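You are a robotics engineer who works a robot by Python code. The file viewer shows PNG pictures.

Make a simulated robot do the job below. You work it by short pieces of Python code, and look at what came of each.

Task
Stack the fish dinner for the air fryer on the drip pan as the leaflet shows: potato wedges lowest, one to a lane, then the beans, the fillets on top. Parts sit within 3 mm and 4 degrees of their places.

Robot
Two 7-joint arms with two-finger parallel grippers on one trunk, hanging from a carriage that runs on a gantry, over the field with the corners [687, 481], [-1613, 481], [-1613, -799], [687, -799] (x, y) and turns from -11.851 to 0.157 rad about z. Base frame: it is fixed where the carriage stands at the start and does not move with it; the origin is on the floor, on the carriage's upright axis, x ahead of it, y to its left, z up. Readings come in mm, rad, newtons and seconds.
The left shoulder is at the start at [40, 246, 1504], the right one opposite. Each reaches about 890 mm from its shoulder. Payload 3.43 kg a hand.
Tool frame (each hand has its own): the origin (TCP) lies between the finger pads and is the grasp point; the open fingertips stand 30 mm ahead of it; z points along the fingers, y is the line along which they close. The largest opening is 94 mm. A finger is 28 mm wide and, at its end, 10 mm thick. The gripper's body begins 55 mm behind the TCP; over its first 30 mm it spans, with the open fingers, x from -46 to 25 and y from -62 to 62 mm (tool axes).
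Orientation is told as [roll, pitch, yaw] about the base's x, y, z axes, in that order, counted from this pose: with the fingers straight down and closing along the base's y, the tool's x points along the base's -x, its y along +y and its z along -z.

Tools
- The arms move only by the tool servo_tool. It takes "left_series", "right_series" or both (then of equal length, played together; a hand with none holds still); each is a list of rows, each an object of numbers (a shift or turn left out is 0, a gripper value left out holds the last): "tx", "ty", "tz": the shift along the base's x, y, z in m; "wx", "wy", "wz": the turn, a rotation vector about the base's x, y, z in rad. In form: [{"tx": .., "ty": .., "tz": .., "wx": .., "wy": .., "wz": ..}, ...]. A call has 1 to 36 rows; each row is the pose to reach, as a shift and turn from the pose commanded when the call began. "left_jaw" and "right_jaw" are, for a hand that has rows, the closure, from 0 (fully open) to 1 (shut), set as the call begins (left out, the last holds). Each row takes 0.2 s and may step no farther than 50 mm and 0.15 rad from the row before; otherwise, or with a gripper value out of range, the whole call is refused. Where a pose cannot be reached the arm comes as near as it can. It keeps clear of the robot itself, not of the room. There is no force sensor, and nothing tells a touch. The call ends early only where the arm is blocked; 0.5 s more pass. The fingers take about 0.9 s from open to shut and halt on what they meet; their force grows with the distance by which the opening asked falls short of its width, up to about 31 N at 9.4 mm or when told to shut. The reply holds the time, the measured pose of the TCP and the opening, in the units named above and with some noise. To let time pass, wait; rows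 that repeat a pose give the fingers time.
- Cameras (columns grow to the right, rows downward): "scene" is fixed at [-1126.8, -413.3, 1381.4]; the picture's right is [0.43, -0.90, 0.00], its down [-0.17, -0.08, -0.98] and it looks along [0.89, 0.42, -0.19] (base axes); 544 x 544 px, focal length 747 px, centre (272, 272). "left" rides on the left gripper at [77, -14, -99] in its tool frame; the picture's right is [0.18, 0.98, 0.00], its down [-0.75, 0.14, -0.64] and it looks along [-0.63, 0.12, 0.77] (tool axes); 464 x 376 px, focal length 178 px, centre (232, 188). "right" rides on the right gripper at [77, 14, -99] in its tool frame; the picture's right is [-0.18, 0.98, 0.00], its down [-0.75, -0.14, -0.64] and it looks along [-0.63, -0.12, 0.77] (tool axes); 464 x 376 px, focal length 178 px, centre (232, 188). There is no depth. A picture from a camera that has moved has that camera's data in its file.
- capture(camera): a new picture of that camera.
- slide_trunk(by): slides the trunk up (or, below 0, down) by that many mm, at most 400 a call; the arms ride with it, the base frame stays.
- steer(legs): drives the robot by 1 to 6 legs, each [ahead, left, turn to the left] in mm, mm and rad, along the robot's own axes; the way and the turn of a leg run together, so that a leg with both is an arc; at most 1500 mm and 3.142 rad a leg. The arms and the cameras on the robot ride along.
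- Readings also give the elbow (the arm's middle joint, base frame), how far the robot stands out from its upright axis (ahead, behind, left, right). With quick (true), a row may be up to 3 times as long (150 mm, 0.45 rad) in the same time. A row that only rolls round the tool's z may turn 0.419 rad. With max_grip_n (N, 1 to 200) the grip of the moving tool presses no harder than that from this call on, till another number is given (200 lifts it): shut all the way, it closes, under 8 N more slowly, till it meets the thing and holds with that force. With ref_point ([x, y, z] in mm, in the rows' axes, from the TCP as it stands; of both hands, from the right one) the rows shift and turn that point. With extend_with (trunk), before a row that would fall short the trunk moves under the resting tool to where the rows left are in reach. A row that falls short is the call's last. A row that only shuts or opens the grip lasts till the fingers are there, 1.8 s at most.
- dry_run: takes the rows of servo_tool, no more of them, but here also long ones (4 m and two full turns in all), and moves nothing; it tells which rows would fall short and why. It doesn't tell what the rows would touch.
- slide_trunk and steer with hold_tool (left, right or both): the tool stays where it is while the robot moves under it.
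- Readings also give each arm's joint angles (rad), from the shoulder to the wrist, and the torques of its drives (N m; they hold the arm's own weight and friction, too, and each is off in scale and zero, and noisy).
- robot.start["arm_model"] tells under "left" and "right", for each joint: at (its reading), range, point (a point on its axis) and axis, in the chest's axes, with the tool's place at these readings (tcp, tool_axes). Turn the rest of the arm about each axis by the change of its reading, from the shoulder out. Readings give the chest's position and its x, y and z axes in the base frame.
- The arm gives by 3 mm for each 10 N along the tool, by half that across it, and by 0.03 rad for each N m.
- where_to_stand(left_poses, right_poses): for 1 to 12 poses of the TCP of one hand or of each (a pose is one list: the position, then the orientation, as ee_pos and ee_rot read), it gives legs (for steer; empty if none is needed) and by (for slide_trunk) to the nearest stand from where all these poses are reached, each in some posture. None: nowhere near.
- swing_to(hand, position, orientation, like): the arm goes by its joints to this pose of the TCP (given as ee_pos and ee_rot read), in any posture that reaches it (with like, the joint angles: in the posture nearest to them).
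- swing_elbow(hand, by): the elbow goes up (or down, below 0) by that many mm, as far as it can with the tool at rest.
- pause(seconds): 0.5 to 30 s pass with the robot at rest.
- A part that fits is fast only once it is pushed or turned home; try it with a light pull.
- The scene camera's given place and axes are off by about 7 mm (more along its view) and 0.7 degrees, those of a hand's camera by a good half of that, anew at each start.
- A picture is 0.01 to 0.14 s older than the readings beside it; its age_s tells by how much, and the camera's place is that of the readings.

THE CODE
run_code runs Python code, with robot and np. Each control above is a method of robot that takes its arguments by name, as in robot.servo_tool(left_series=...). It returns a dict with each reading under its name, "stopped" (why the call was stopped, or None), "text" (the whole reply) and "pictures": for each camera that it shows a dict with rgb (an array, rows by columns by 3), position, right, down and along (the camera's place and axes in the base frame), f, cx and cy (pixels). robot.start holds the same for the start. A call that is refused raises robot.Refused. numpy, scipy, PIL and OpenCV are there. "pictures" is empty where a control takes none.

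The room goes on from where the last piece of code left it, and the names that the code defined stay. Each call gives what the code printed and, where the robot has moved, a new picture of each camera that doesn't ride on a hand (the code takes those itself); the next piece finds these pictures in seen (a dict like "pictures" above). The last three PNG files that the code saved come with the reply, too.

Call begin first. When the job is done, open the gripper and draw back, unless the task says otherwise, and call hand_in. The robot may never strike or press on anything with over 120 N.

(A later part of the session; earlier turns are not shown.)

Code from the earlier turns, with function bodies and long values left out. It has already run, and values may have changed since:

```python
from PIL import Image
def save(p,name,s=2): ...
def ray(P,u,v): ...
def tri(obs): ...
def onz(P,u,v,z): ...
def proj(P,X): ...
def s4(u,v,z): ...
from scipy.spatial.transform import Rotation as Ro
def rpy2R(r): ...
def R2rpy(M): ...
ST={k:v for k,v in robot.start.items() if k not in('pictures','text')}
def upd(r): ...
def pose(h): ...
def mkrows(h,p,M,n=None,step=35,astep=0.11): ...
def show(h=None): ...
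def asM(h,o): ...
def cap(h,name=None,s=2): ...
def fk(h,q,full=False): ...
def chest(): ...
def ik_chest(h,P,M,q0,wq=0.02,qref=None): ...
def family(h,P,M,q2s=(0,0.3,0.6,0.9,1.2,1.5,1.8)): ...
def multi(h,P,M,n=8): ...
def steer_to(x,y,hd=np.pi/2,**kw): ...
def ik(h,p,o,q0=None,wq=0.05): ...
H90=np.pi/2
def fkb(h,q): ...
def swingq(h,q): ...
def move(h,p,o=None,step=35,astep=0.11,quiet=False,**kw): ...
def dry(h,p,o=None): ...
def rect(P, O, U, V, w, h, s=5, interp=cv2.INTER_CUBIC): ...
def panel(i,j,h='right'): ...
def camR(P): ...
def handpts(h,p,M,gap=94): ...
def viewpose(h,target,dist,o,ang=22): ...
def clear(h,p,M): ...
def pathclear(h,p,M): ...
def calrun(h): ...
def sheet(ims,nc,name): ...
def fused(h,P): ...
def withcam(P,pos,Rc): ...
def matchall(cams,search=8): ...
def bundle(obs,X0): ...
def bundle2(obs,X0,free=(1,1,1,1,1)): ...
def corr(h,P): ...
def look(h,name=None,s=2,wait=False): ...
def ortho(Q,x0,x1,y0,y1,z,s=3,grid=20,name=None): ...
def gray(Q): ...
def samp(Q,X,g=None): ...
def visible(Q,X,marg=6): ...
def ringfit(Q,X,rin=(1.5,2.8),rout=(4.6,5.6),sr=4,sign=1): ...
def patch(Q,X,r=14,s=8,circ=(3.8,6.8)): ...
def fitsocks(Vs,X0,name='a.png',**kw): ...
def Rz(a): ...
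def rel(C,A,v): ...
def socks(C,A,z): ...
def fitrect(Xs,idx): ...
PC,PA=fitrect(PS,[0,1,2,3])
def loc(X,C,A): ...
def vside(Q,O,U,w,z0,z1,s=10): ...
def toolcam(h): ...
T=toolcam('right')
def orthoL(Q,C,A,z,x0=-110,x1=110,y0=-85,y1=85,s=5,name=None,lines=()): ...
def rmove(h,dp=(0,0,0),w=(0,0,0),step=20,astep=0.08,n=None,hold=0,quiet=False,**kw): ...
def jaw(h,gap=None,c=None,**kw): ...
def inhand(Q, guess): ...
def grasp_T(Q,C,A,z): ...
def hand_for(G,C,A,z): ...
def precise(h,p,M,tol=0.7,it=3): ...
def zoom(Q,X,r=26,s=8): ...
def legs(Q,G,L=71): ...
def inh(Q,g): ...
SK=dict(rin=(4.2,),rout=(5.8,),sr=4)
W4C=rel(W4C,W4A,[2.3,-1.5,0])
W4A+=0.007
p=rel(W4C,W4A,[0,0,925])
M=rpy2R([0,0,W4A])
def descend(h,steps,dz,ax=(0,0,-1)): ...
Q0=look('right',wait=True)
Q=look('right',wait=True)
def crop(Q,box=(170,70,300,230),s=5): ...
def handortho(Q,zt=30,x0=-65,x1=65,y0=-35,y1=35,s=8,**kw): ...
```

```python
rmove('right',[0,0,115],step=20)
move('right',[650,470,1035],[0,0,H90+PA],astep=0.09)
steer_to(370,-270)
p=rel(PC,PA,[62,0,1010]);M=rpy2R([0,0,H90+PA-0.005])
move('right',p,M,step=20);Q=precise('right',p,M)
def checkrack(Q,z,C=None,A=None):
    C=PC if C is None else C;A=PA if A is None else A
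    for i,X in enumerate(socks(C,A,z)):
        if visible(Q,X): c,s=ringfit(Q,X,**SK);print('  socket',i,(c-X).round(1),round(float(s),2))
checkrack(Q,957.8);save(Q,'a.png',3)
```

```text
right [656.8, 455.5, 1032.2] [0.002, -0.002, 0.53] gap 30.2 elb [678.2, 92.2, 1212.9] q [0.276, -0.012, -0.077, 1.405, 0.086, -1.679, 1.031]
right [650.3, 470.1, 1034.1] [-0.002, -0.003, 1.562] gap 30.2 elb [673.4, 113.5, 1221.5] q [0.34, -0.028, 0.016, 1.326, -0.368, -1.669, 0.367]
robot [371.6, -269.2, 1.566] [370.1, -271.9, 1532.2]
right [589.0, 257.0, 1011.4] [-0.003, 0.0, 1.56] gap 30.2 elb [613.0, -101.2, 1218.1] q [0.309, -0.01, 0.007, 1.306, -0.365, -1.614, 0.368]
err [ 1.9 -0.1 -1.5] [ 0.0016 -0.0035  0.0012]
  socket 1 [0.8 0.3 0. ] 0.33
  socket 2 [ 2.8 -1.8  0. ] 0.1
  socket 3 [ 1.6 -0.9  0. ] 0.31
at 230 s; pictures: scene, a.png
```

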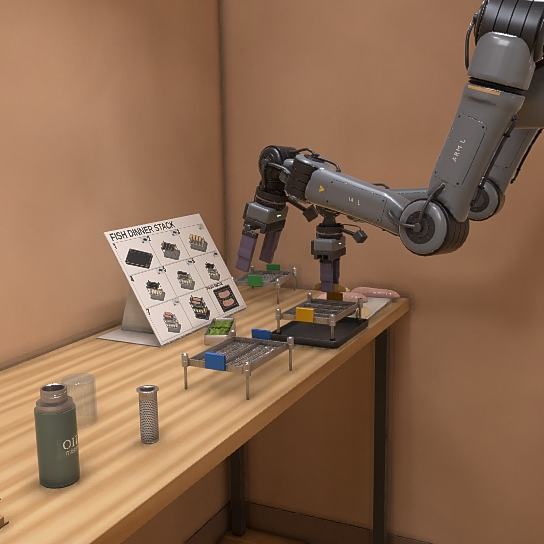

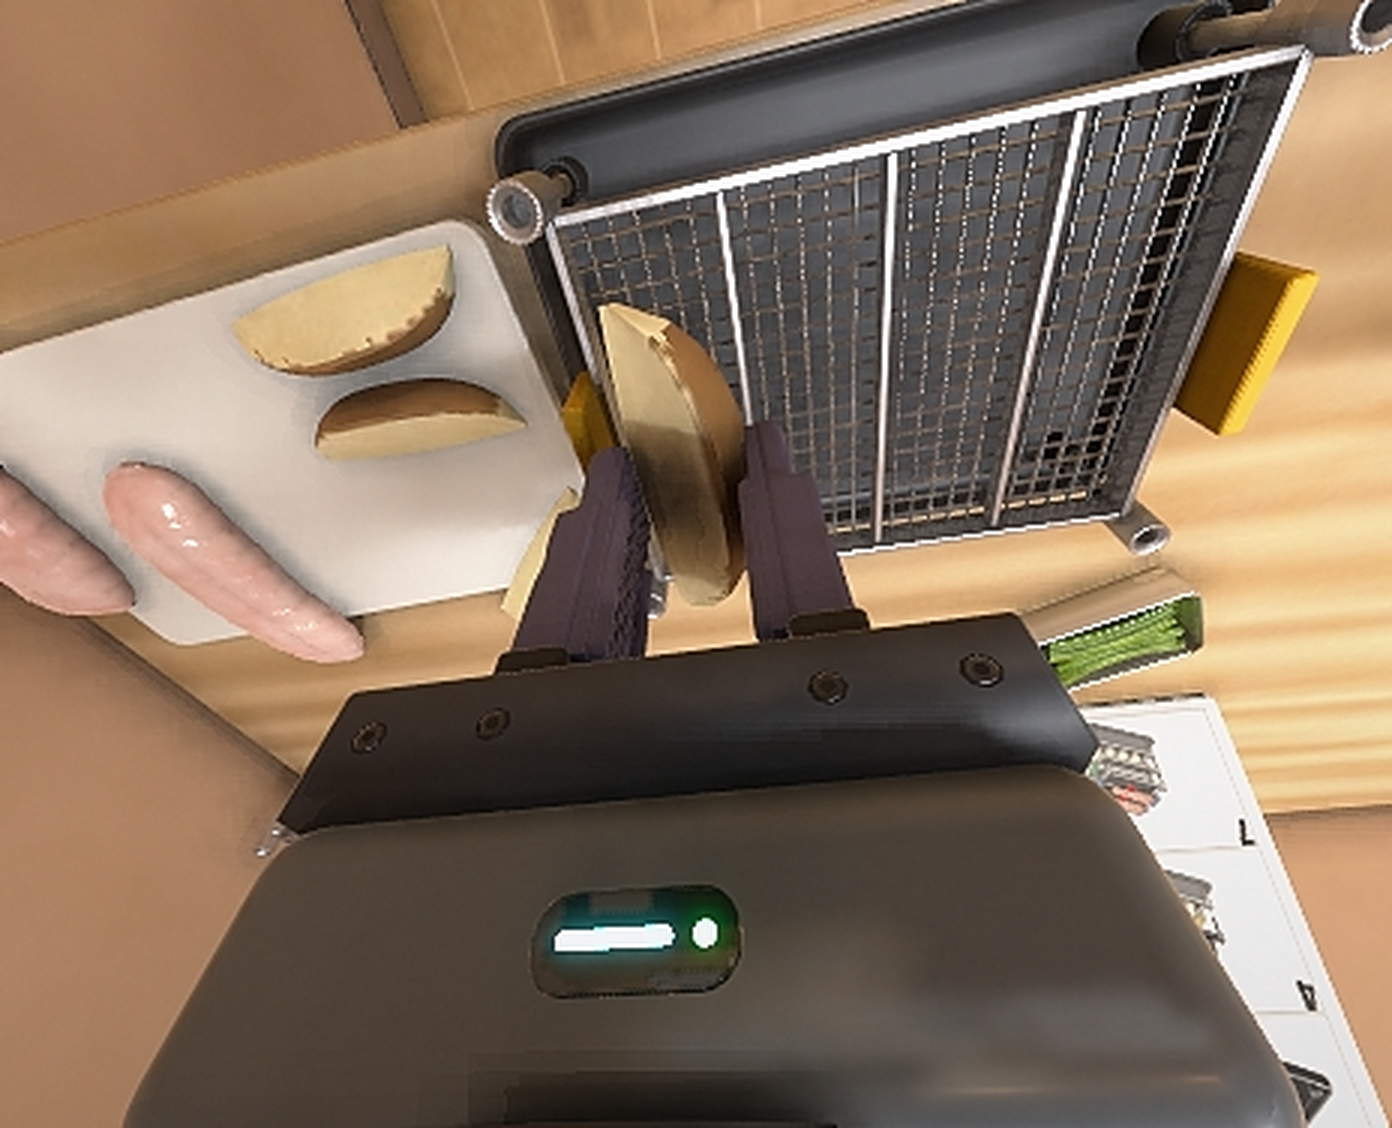

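```python
rmove('right',[-1.2,0.3,-15],step=5,quiet=True)
Q=look('right',wait=True);print(loc(Q['hand'][0],PC,PA));checkrack(Q,957.8)
rmove('right',[0,0,-14],step=4,quiet=True)
Q=look('right',wait=True);print(loc(Q['hand'][0],PC,PA),ST['right_joint torques']);checkrack(Q,957.8)
orthoL(Q,PC,PA,948.5,20,115,-80,70,s=8,name='a');
```

```text
[6.120e+01 3.000e-01 9.947e+02]
  socket 1 [-0.3  0.2  0. ] 0.25
  socket 2 [0.4 0.1 0. ] 0.09
  socket 3 [0.1 0.1 0. ] 0.31
[6.150e+01 9.000e-01 9.807e+02] [19.75, -0.43, 0.98, 7.54, -0.18, 0.12, 0.04]
  socket 1 [-0.1  0.7  0. ] 0.32
  socket 3 [0.5 0.3 0. ] 0.26
at 234 s; pictures: scene, a.png
```

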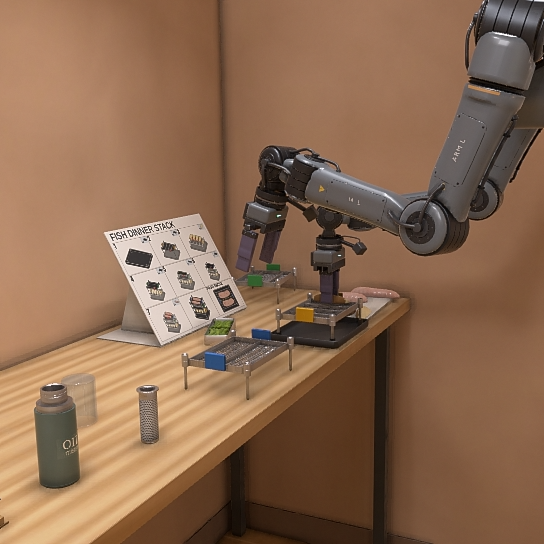

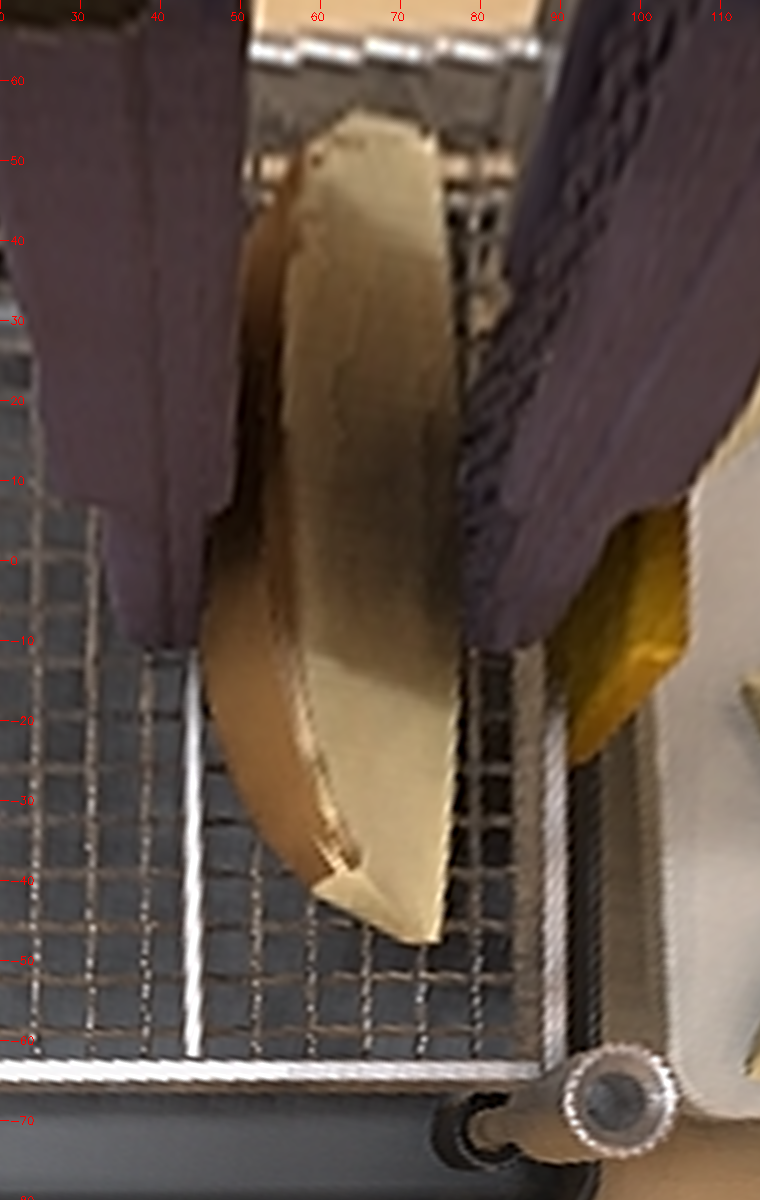

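```python
rmove('right',[2.2,-0.5,-1.2],quiet=True,hold=1)
Q=look('right',wait=True);print(loc(Q['hand'][0],PC,PA),ST['right_joint torques']);checkrack(Q,957.8)
a=orthoL(Q,PC,PA,948.5,20,115,-80,70,s=7)
jaw('right',gap=34)
Q=look('right',wait=True);print(loc(Q['hand'][0],PC,PA),ST['right_joint torques'],ST['right_finger_gap']);checkrack(Q,957.8)
b=orthoL(Q,PC,PA,936.5,20,115,-80,70,s=7);sheet([a,b],2,'a.png')
```

```text
[ 64.5   1.3 979.3] [20.74, -1.02, 0.95, 7.56, -0.14, 0.11, 0.03]
  socket 1 [0.5 1.1 0. ] 0.3
  socket 3 [ 1.4 -0.1  0. ] 0.28
right gap 34.2
[ 65.    1.  979.4] [20.36, -0.76, 1.11, 7.32, -0.19, 0.15, 0.0] 34.2
  socket 1 [1.1 0.9 0. ] 0.31
  socket 3 [1.6 0.1 0. ] 0.27
at 236 s; pictures: scene, a.png
```

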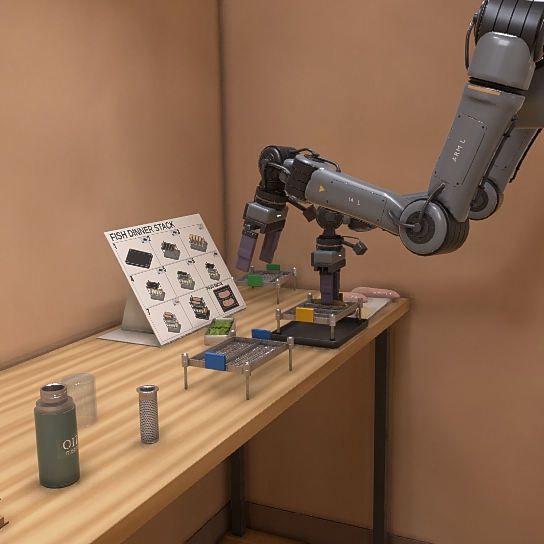

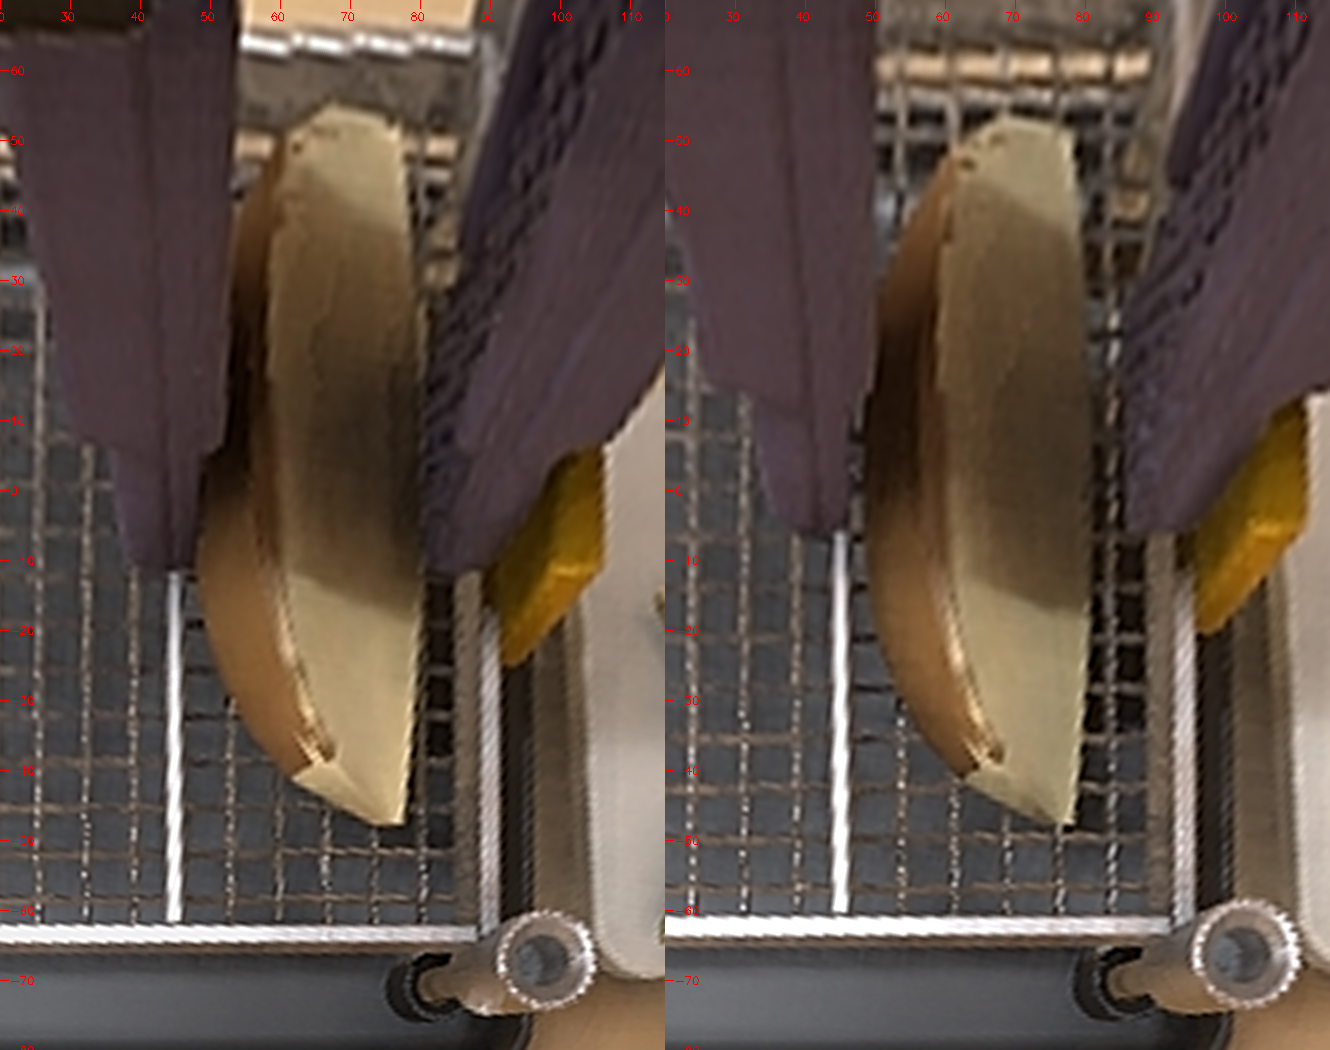

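```python
def shifted(Q,z,idx=None,C=None,A=None):
    # re-reference the camera to the rack using the best visible sockets
    C=PC if C is None else C;A=PA if A is None else A
    ds=[];ws=[]
    for i,X in enumerate(socks(C,A,z)):
        if (idx is None or i in idx) and visible(Q,X,10):
            c,s=ringfit(Q,X,**SK)
            if s>0.18: ds.append(c-X);ws.append(1/np.linalg.norm(X-Q['position'])**4)
    d=np.average(ds,0,ws) if ds else np.zeros(3)
    R=dict(Q);R['position']=Q['position']-d;R['hand']=(Q['hand'][0]-d,Q['hand'][1]);return R
def lanelines(xc): return [((xc-16,-55),(xc-16,55)),((xc+16,-55),(xc+16,55)),((xc-16,-49.3),(xc+16,-49.3)),((xc-16,49.3),(xc+16,49.3))]
a=orthoL(shifted(Q,957.8),PC,PA,936.5,20,115,-80,70,s=7,lines=lanelines(65.9))
jaw('right',gap=22.5)
Q=shifted(look('right',wait=True),957.8);print(loc(Q['hand'][0],PC,PA),ST['right_finger_gap'])
b=orthoL(Q,PC,PA,936.5,20,115,-80,70,s=7,lines=lanelines(65.9));sheet([a,b],2,'a.png')
```

```text
right gap 22.3
[6.380e+01 2.000e-01 9.794e+02] 22.3
at 239 s; pictures: scene, a.png
```

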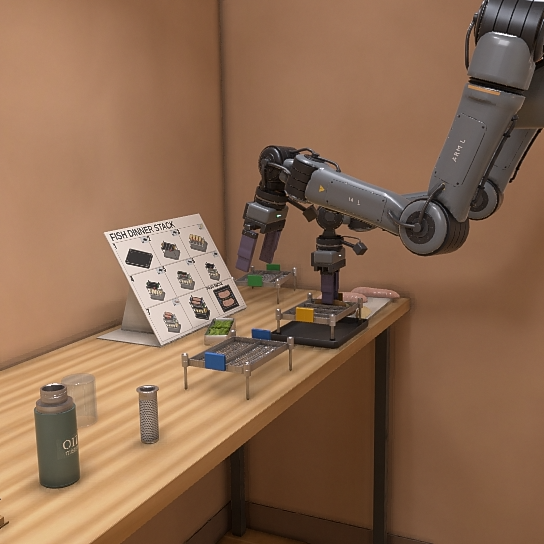

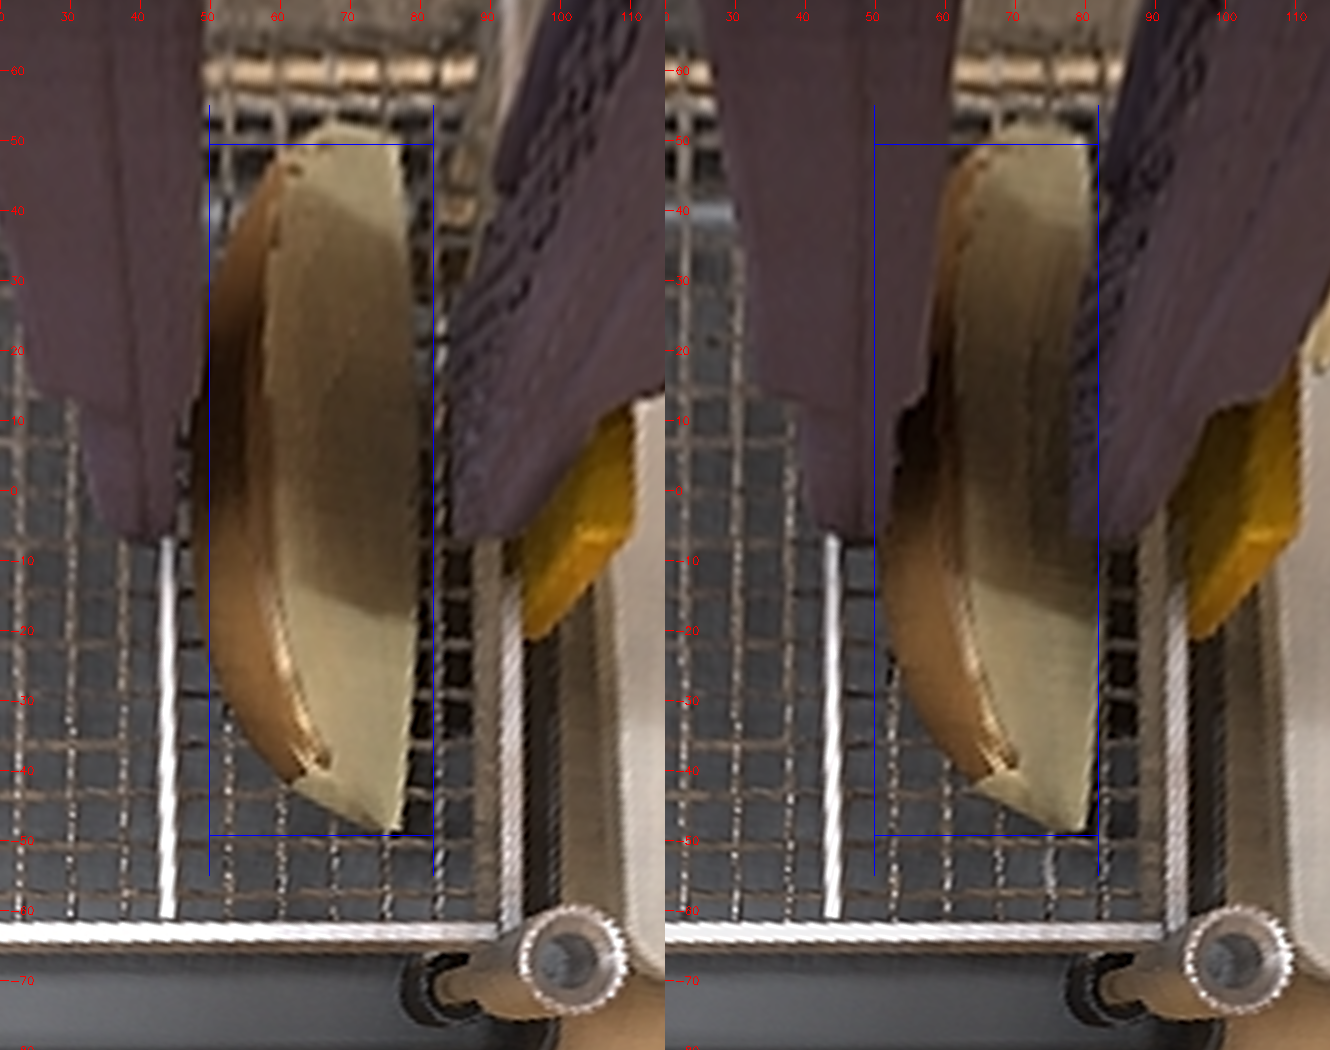

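```python
jaw('right',gap=29)
rmove('right',[-0.5,0,25],step=5,quiet=True);rmove('right',[0,0,30],quiet=True)
Q=shifted(look('right',wait=True),957.8);orthoL(Q,PC,PA,936.5,20,115,-80,70,s=7,lines=lanelines(65.9),name='b')
jaw('right',gap=60)
steer_to(470,-170)
W3A=np.radians(42);W3C=np.array([684,352,0.])
move('right',rel(W3C,W3A,[30,0,1010]),[0,0,W3A]);V3=[look('right',wait=True)]
move('right',rel(W3C,W3A,[30,0,965]),[0,0,W3A]);V3.append(look('right',wait=True))
sheet([orthoL(Q,W3C,W3A,888,-65,65,-40,40,s=6) for Q in V3],2,'a.png');print([loc(Q['position'],W3C,W3A) for Q in V3])
```

```text
right gap 29.2
right gap 60.4
robot [469.7, -171.0, 1.568] [468.7, -169.5, 1531.5]
right [706.6, 371.1, 1009.2] [-0.001, 0.0, 0.731] gap 60.4 elb [711.5, 10.2, 1224.0] q [0.335, -0.007, -0.024, 1.264, 0.031, -1.6, 0.831]
right [706.1, 372.2, 965.9] [-0.001, 0.002, 0.731] gap 60.4 elb [707.4, 16.7, 1223.3] q [0.356, -0.01, -0.021, 1.112, 0.035, -1.47, 0.826]
[array([ -49.7,   16.2, 1113.9]), array([ -49.5,   17.2, 1070. ])]
at 252 s; pictures: scene, b.png, a.png
```

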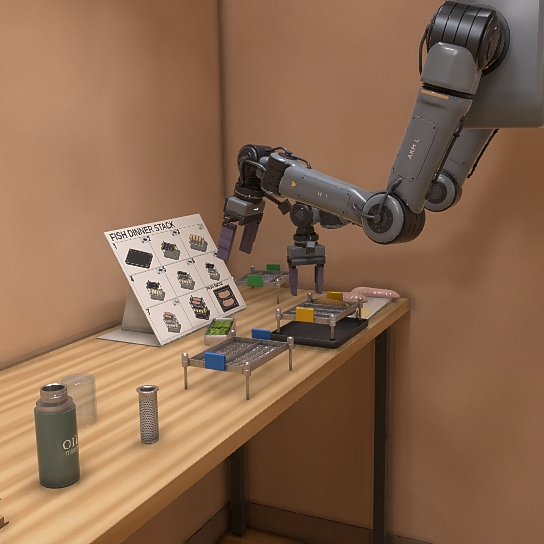

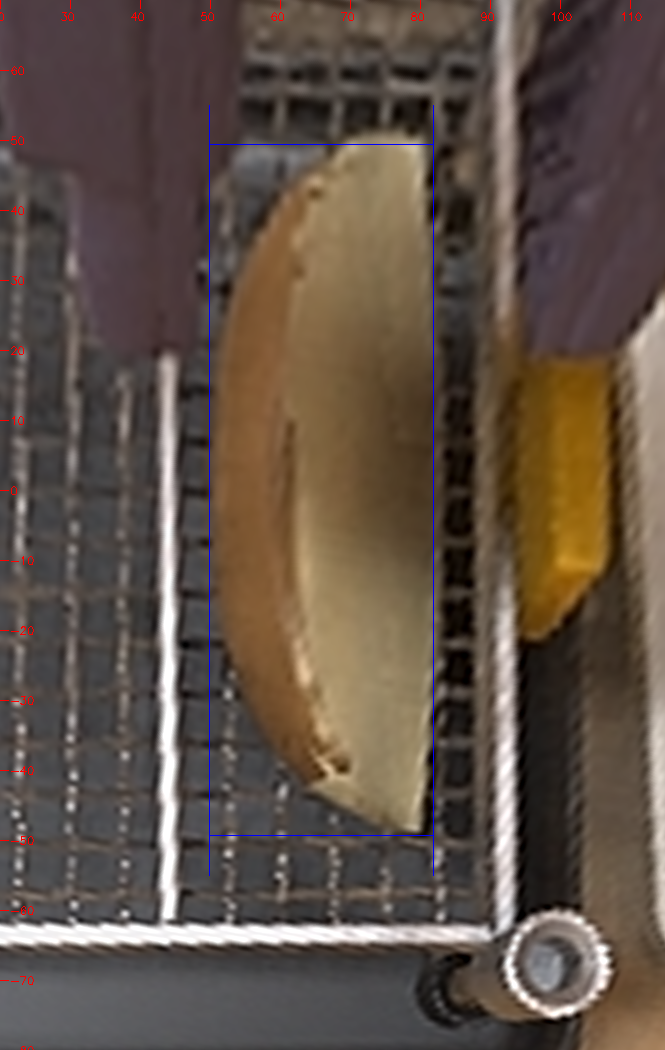

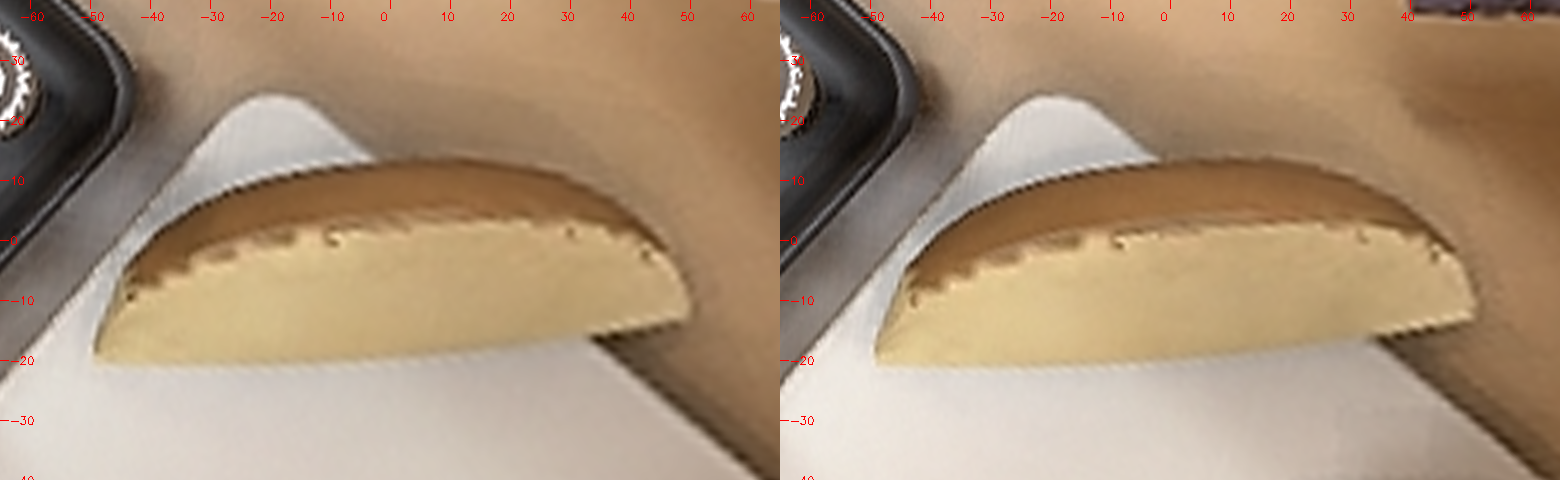

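```python
W3C=rel(W3C,W3A,[0.5,-3.3,0]);W3A+=0.075
def touchdown(h,zmin,dz=1.2,thr=0.9):
    base=np.array(ST[h+'_joint torques']);zc=look(h)['hand'][0][2]
    while zc>zmin:
        rmove(h,[0,0,-dz],quiet=True,hold=1);zc-=dz;Q=look(h);t=np.array(ST[h+'_joint torques'])
        drop=(base-t)[[0,3]]
        print(round(zc,1),Q['hand'][0].round(1),drop.round(2))
        if drop[1]>thr or (drop[0]>1.5 and drop[1]>0.5): return Q
    print('no touch');return Q
jaw('right',gap=50)
p=rel(W3C,W3A,[0,0,930]);M=rpy2R([0,0,W3A])
move('right',p,M,step=12);Q=precise('right',p,M,it=2)
rmove('right',[0,0,-8],step=3)
Q=touchdown('right',912);handortho(Q,name='a',lines=[((-60,0),(60,0)),((0,-30),(0,30))]);
```

```text
right gap 51.6
right [685.6, 350.0, 929.6] [0.005, -0.002, 0.813] gap 51.3 elb [707.2, 1.2, 1214.8] q [0.304, -0.023, -0.056, 1.082, 0.017, -1.384, 0.801]
err [ 1.4  1.1 -0.3] [-0.0052 -0.0012 -0.0042]
right [689.2, 350.7, 922.5] [-0.003, 0.003, 0.804] gap 51.7 elb [707.6, 4.9, 1217.7] q [0.318, -0.021, -0.054, 1.04, 0.023, -1.363, 0.803]
921.4 [688.1 350.2 920.9] [-0.18  0.33]
920.2 [688.  350.1 919.5] [-0.26  0.08]
919.0 [687.9 350.1 919.5] [0.45 0.58]
917.8 [687.6 352.4 920.4] [2.21 1.54]
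at 262 s; pictures: scene, a.png
```

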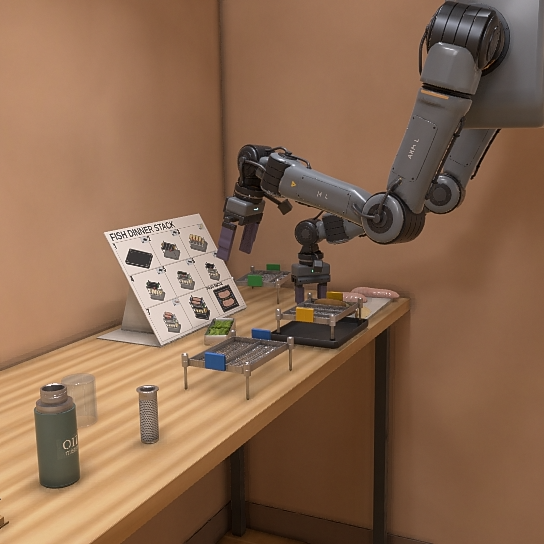

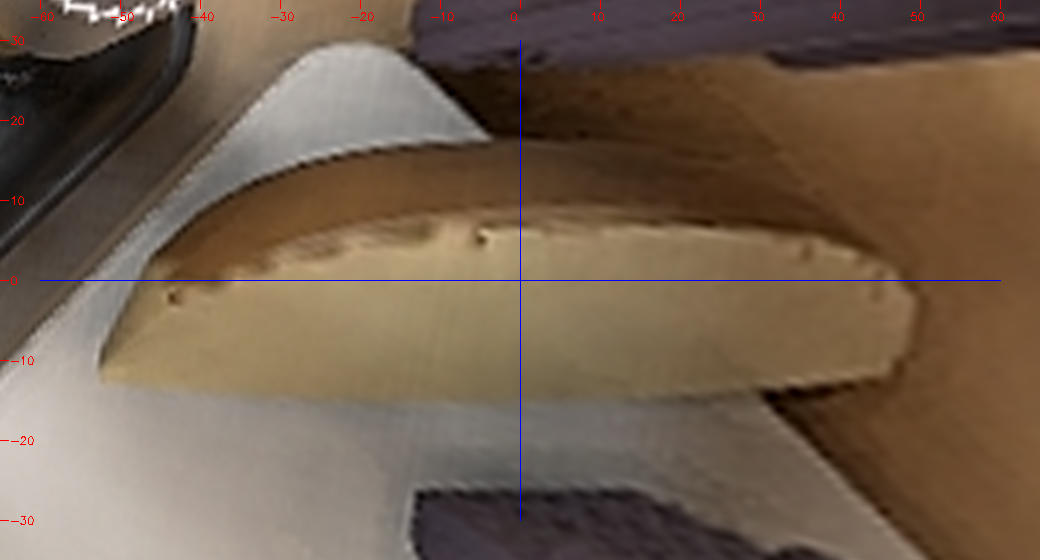

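```python
def grip_wedge(back=1.6,shift=(0,0)):
    rmove('right',[shift[0],shift[1],back],quiet=True)
    jaw('right',c=1,max_grip_n=8)
    Q0=look('right',wait=True);print(ST['right_finger_gap'],Q0['hand'][0].round(1))
    rmove('right',[0,0,8],step=2,quiet=True)
    Q=look('right',wait=True);print(ST['right_finger_gap'])
    L_=[((-60,0),(60,0)),((0,-30),(0,30))]
    sheet([handortho(Q0,lines=L_),handortho(Q,lines=L_)],1,'a.png');return Q
Q=grip_wedge()
```

```text
right gap 30.3
30.3 [686.4 350.8 920.3]
30.3
at 268 s; pictures: scene, a.png
```

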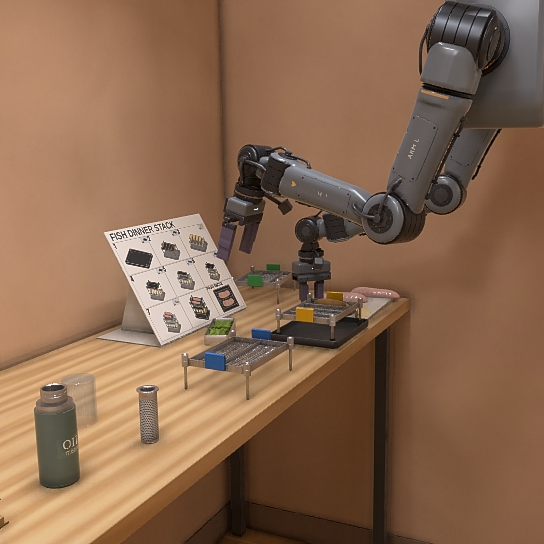

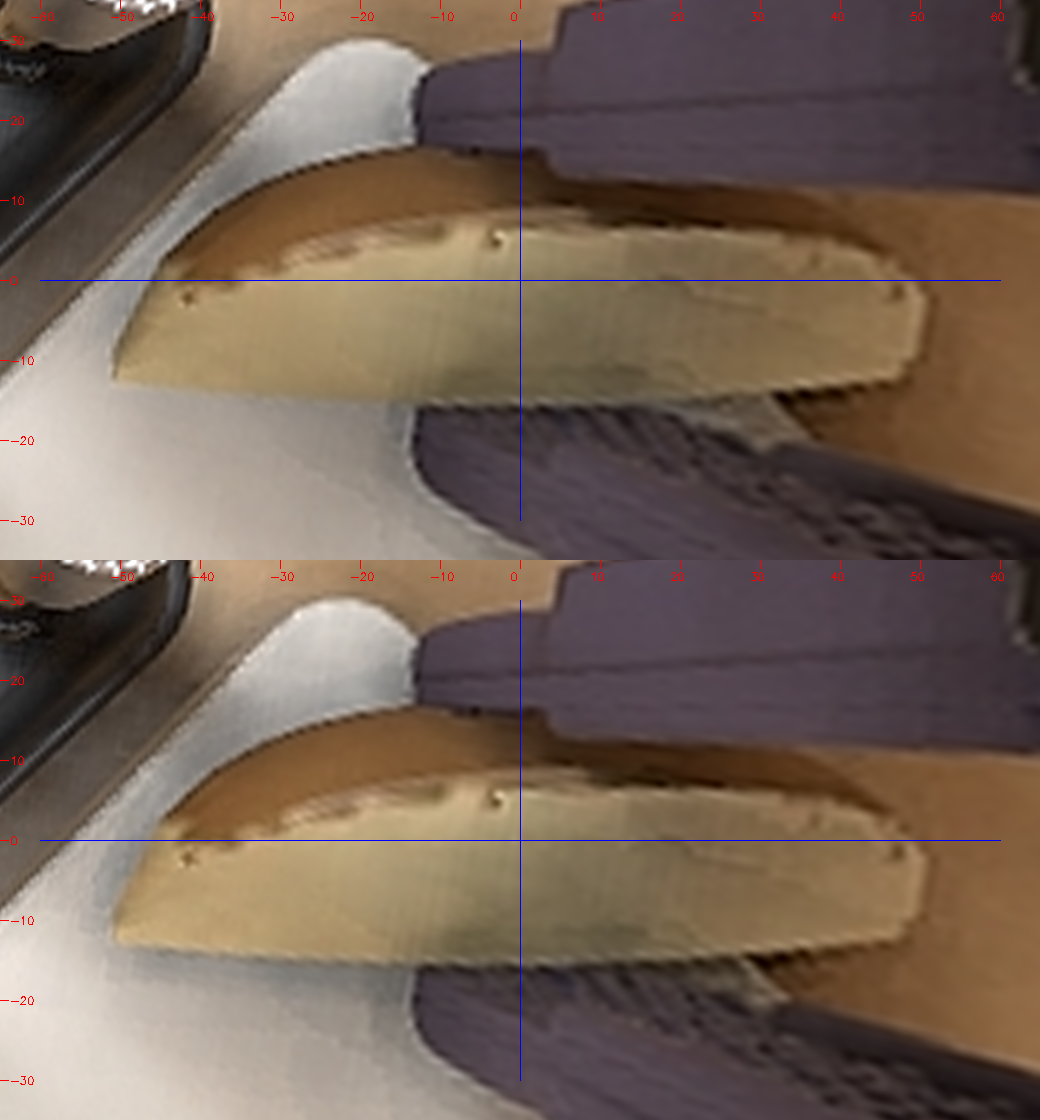

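```python
def to_lane(x,y,z=1005,rx=None):
    p=rel(PC,PA,[x,y,z+15]);M=rpy2R([0,0,H90+PA])
    move('right',p,M,step=20,quiet=True)
    for zz in (z,z-10):
        Q=shifted(look('right',wait=True),957.8);p=rel(PC,PA,[x,y,zz]);p1,M1=Q['hand']
        rmove('right',p-p1,Ro.from_matrix(M@M1.T).as_rotvec()*0.6,step=6,quiet=True,hold=1)
    Q0=look('right',wait=True);checkrack(Q0,957.8);Q=shifted(Q0,957.8);print(loc(Q['hand'][0],PC,PA),R2rpy(Q['hand'][1])-[0,0,H90+PA]);return Q
rmove('right',[0,0,105],step=20,quiet=True)
move('right',[680,360,1035],[0,0,H90+PA],astep=0.09)
steer_to(270,-270)
Q=to_lane(-62.5,1.0,1010)
orthoL(Q,PC,PA,967,-115,-20,-80,70,s=7,name='a');
```

```text
right [679.1, 360.6, 1033.7] [-0.001, -0.005, 1.565] gap 30.3 elb [707.1, 1.3, 1217.5] q [0.302, -0.03, -0.003, 1.375, -0.291, -1.677, 0.309]
robot [267.2, -274.3, 1.564] [266.5, -271.9, 1530.7]
  socket 0 [0.5 0.2 0. ] 0.56
  socket 1 [-0.1  0.   0. ] 0.25
  socket 3 [-2.9 -1.3  0. ] -0.0
[ -61.9    2.  1000.4] [ 0.00125056  0.00663052 -0.00206453]
at 278 s; pictures: scene, a.png
```

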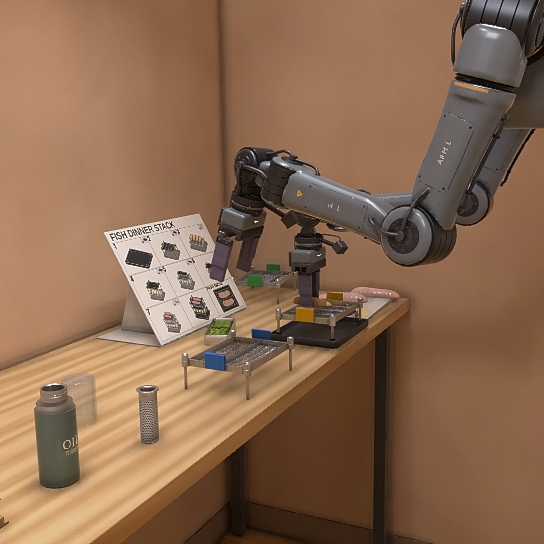

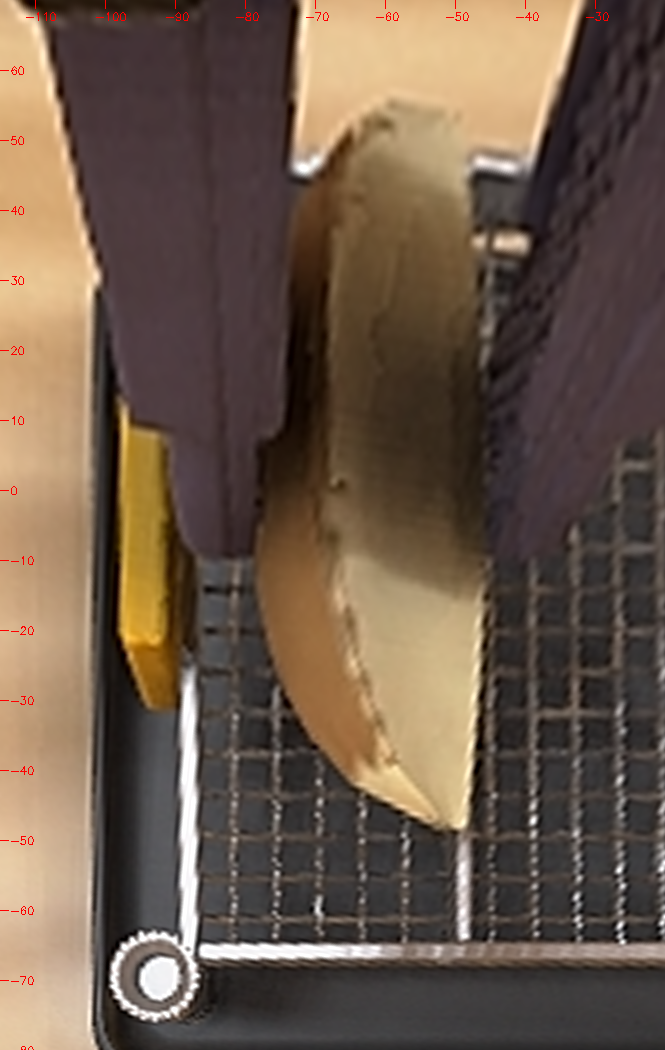

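```python
def goto_rel(x,y,z,n=2,tol=0.5):
    for i in range(n):
        Q=shifted(look('right',wait=True),957.8);d=rel(PC,PA,[x,y,z])-Q['hand'][0]
        if np.abs(d[:2]).max()<tol and abs(d[2])<1: break
        rmove('right',d,step=4,quiet=True,hold=1)
    Q=shifted(look('right',wait=True),957.8);print(loc(Q['hand'][0],PC,PA),ST['right_joint torques']);return Q
Q=goto_rel(-63,1.0,981,n=1)
Q=goto_rel(-64.9,1.0,979.8)
a=orthoL(Q,PC,PA,949.5,-115,-20,-80,70,s=7,lines=lanelines(-65.9))
jaw('right',gap=33.3)
Q0=look('right',wait=True);checkrack(Q0,957.8);Q=shifted(Q0,957.8);print(loc(Q['hand'][0],PC,PA),ST['right_joint torques'],ST['right_finger_gap'])
b=orthoL(Q,PC,PA,936.5,-115,-20,-80,70,s=7,lines=lanelines(-65.9));sheet([a,b],2,'a.png')
```

```text
[-62.8   1.1 982.1] [21.06, -1.99, 1.18, 7.32, -0.18, 0.16, 0.03]
[-65.    1.1 979.4] [20.2, -2.57, 0.8, 7.16, -0.3, 0.11, 0.05]
right gap 33.0
  socket 0 [-0.3 -0.1  0. ] 0.6
[-6.380e+01  9.000e-01  9.786e+02] [21.57, -3.88, 0.52, 8.09, -0.31, 0.46, 0.07] 33.0
at 286 s; pictures: scene, a.png
```

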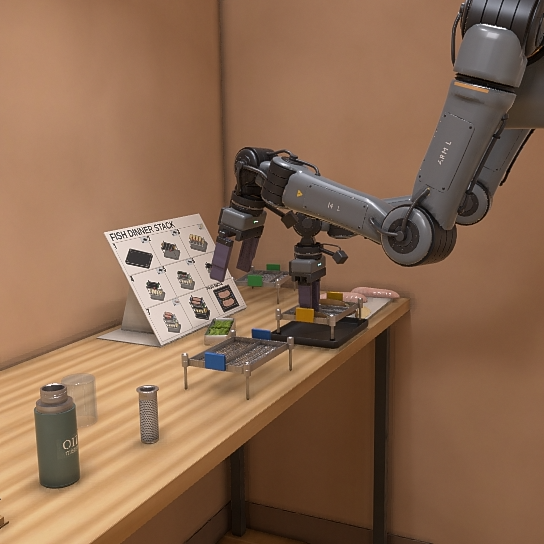

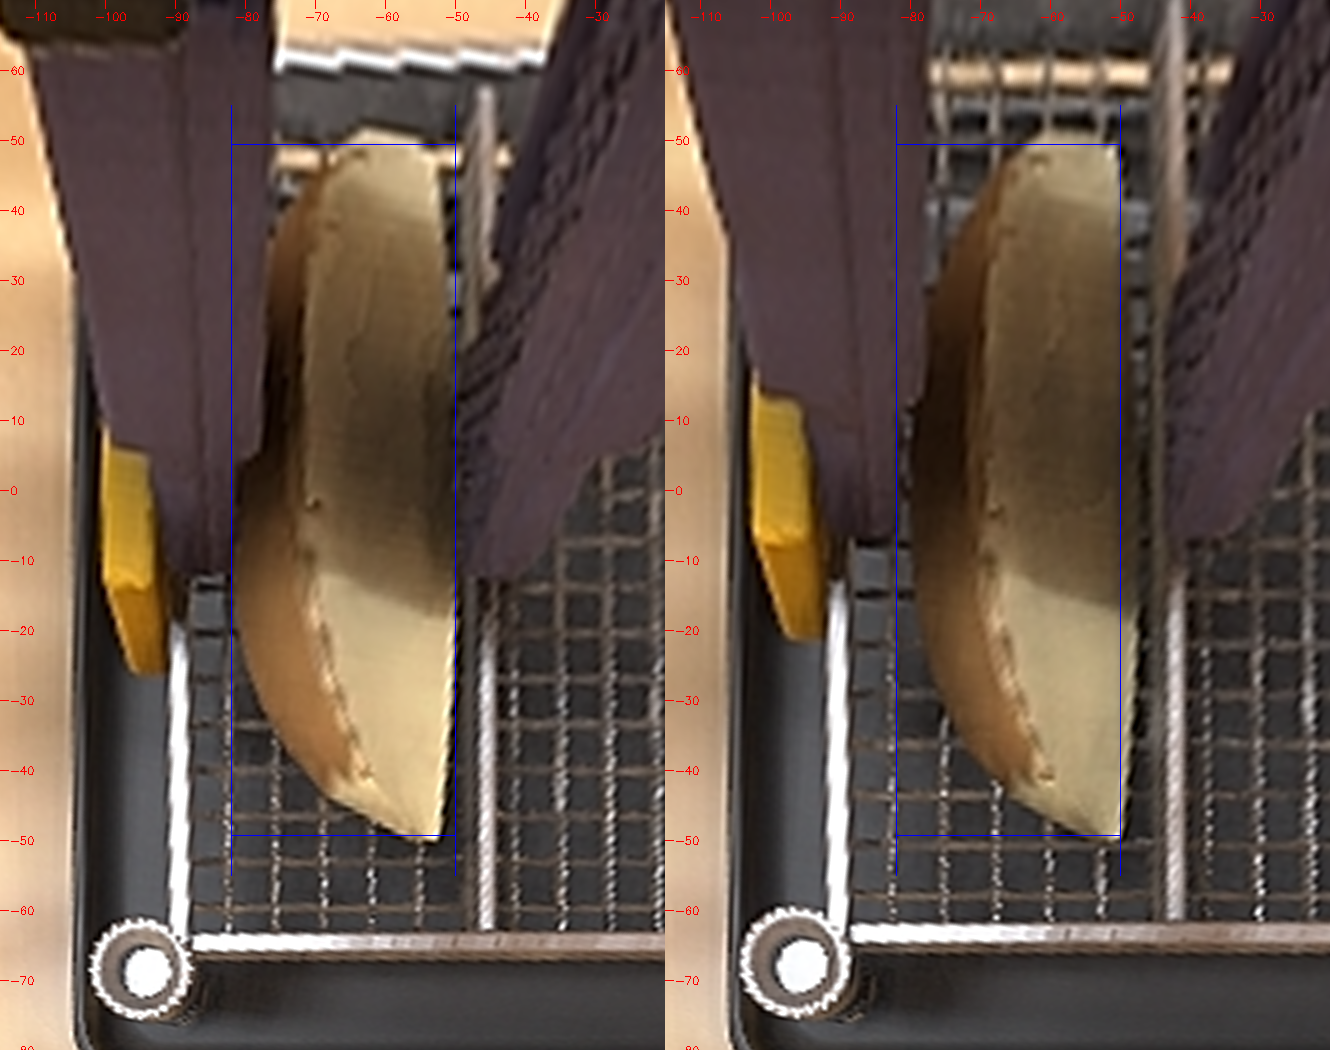

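```python
rmove('right',[2,0,1],quiet=True,hold=1)
rmove('right',[0,0,30],step=5,quiet=True)
jaw('right',gap=2)
rmove('right',[23,0,0],quiet=True)
Q=goto_rel(-40,0,990,n=1);a=orthoL(Q,PC,PA,936.5,-115,-20,-80,70,s=7,lines=lanelines(-65.9))
Q=goto_rel(-41,0,976.5,n=2)
rmove('right',[-5,0,0],step=1.5,quiet=True,hold=1)
Q=shifted(look('right',wait=True),957.8);print(loc(Q['hand'][0],PC,PA),ST['right_joint torques'])
b=orthoL(Q,PC,PA,936.5,-115,-20,-80,70,s=7,lines=lanelines(-65.9));sheet([a,b],2,'a.png')
```

```text
right gap 0.9
[-4.080e+01 -6.000e-01  9.897e+02] [20.12, -1.56, 0.86, 7.61, -0.11, 0.15, 0.0]
[-4.180e+01  9.000e-01  9.777e+02] [20.12, -1.68, 0.95, 7.38, -0.18, 0.11, 0.01]
[-46.6   1.1 976.9] [20.55, -1.12, 0.84, 7.32, -0.21, 0.16, -0.01]
at 299 s; pictures: scene, a.png
```

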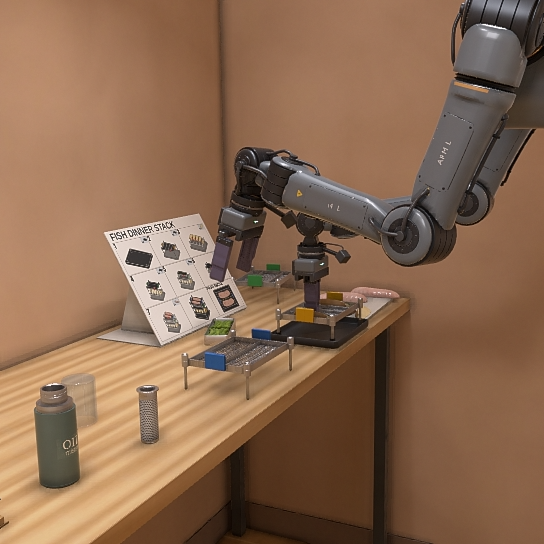

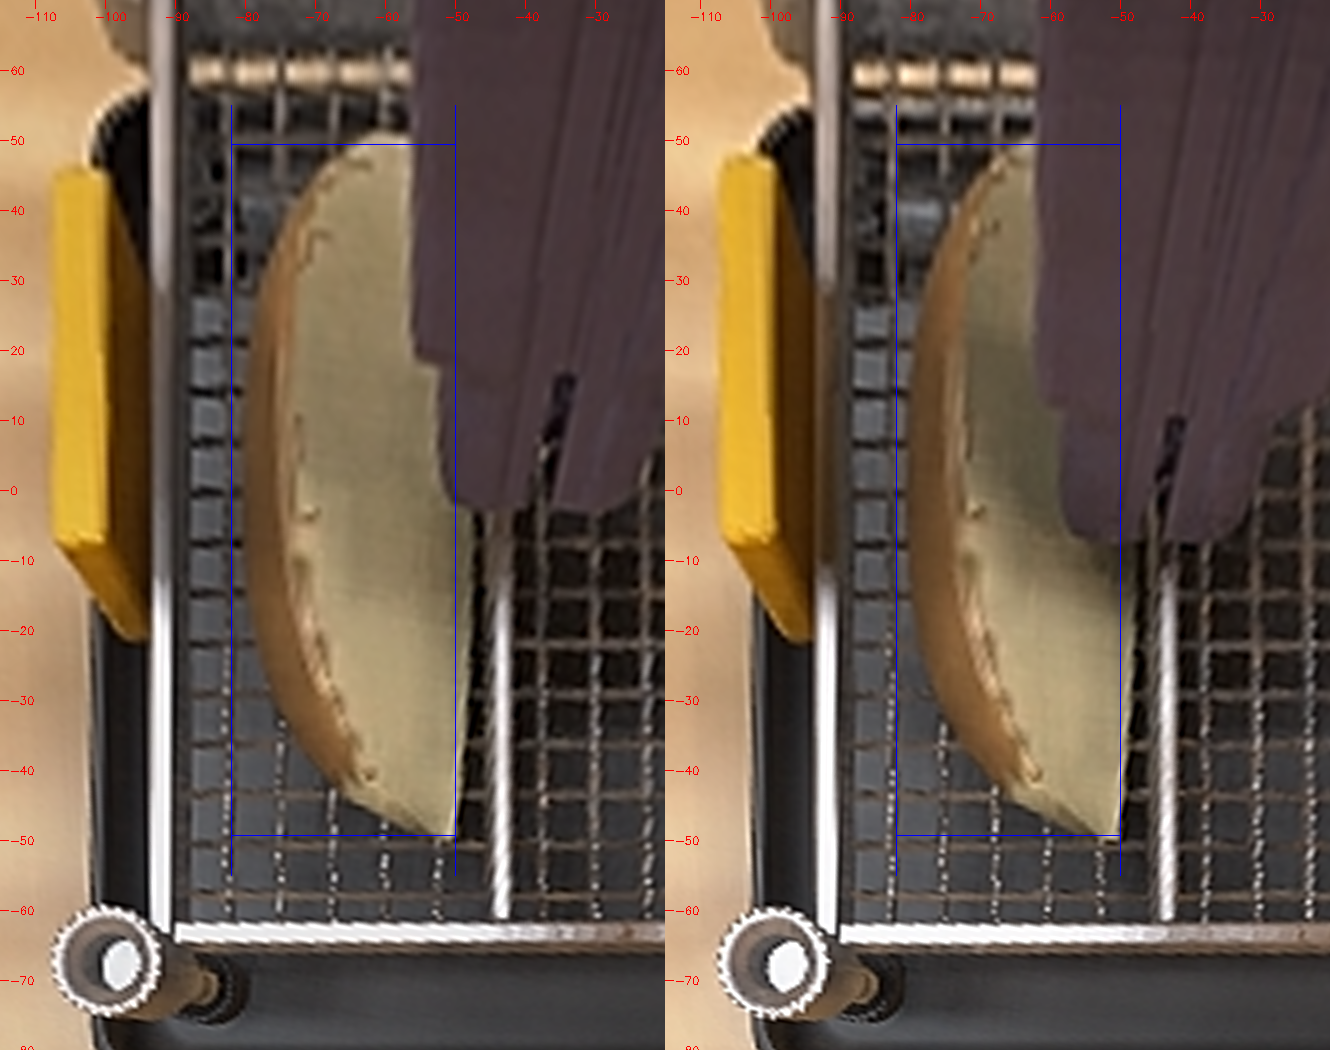

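```python
ims=[]
for i in range(2):
    rmove('right',[-1.4,0,0],quiet=True,hold=1)
    Q=shifted(look('right',wait=True),957.8);print(loc(Q['hand'][0],PC,PA),ST['right_joint torques'])
    ims.append(orthoL(Q,PC,PA,936.5,-115,-20,-80,70,s=7,lines=lanelines(-65.9)))
sheet(ims,2,'a.png')
```

```text
[-4.76e+01  5.00e-01  9.78e+02] [20.36, -1.91, 0.92, 7.29, -0.22, 0.13, 0.01]
[-49.2   1.1 977.1] [20.37, -1.7, 1.16, 7.45, -0.14, 0.17, 0.05]
at 301 s; pictures: scene, a.png
```

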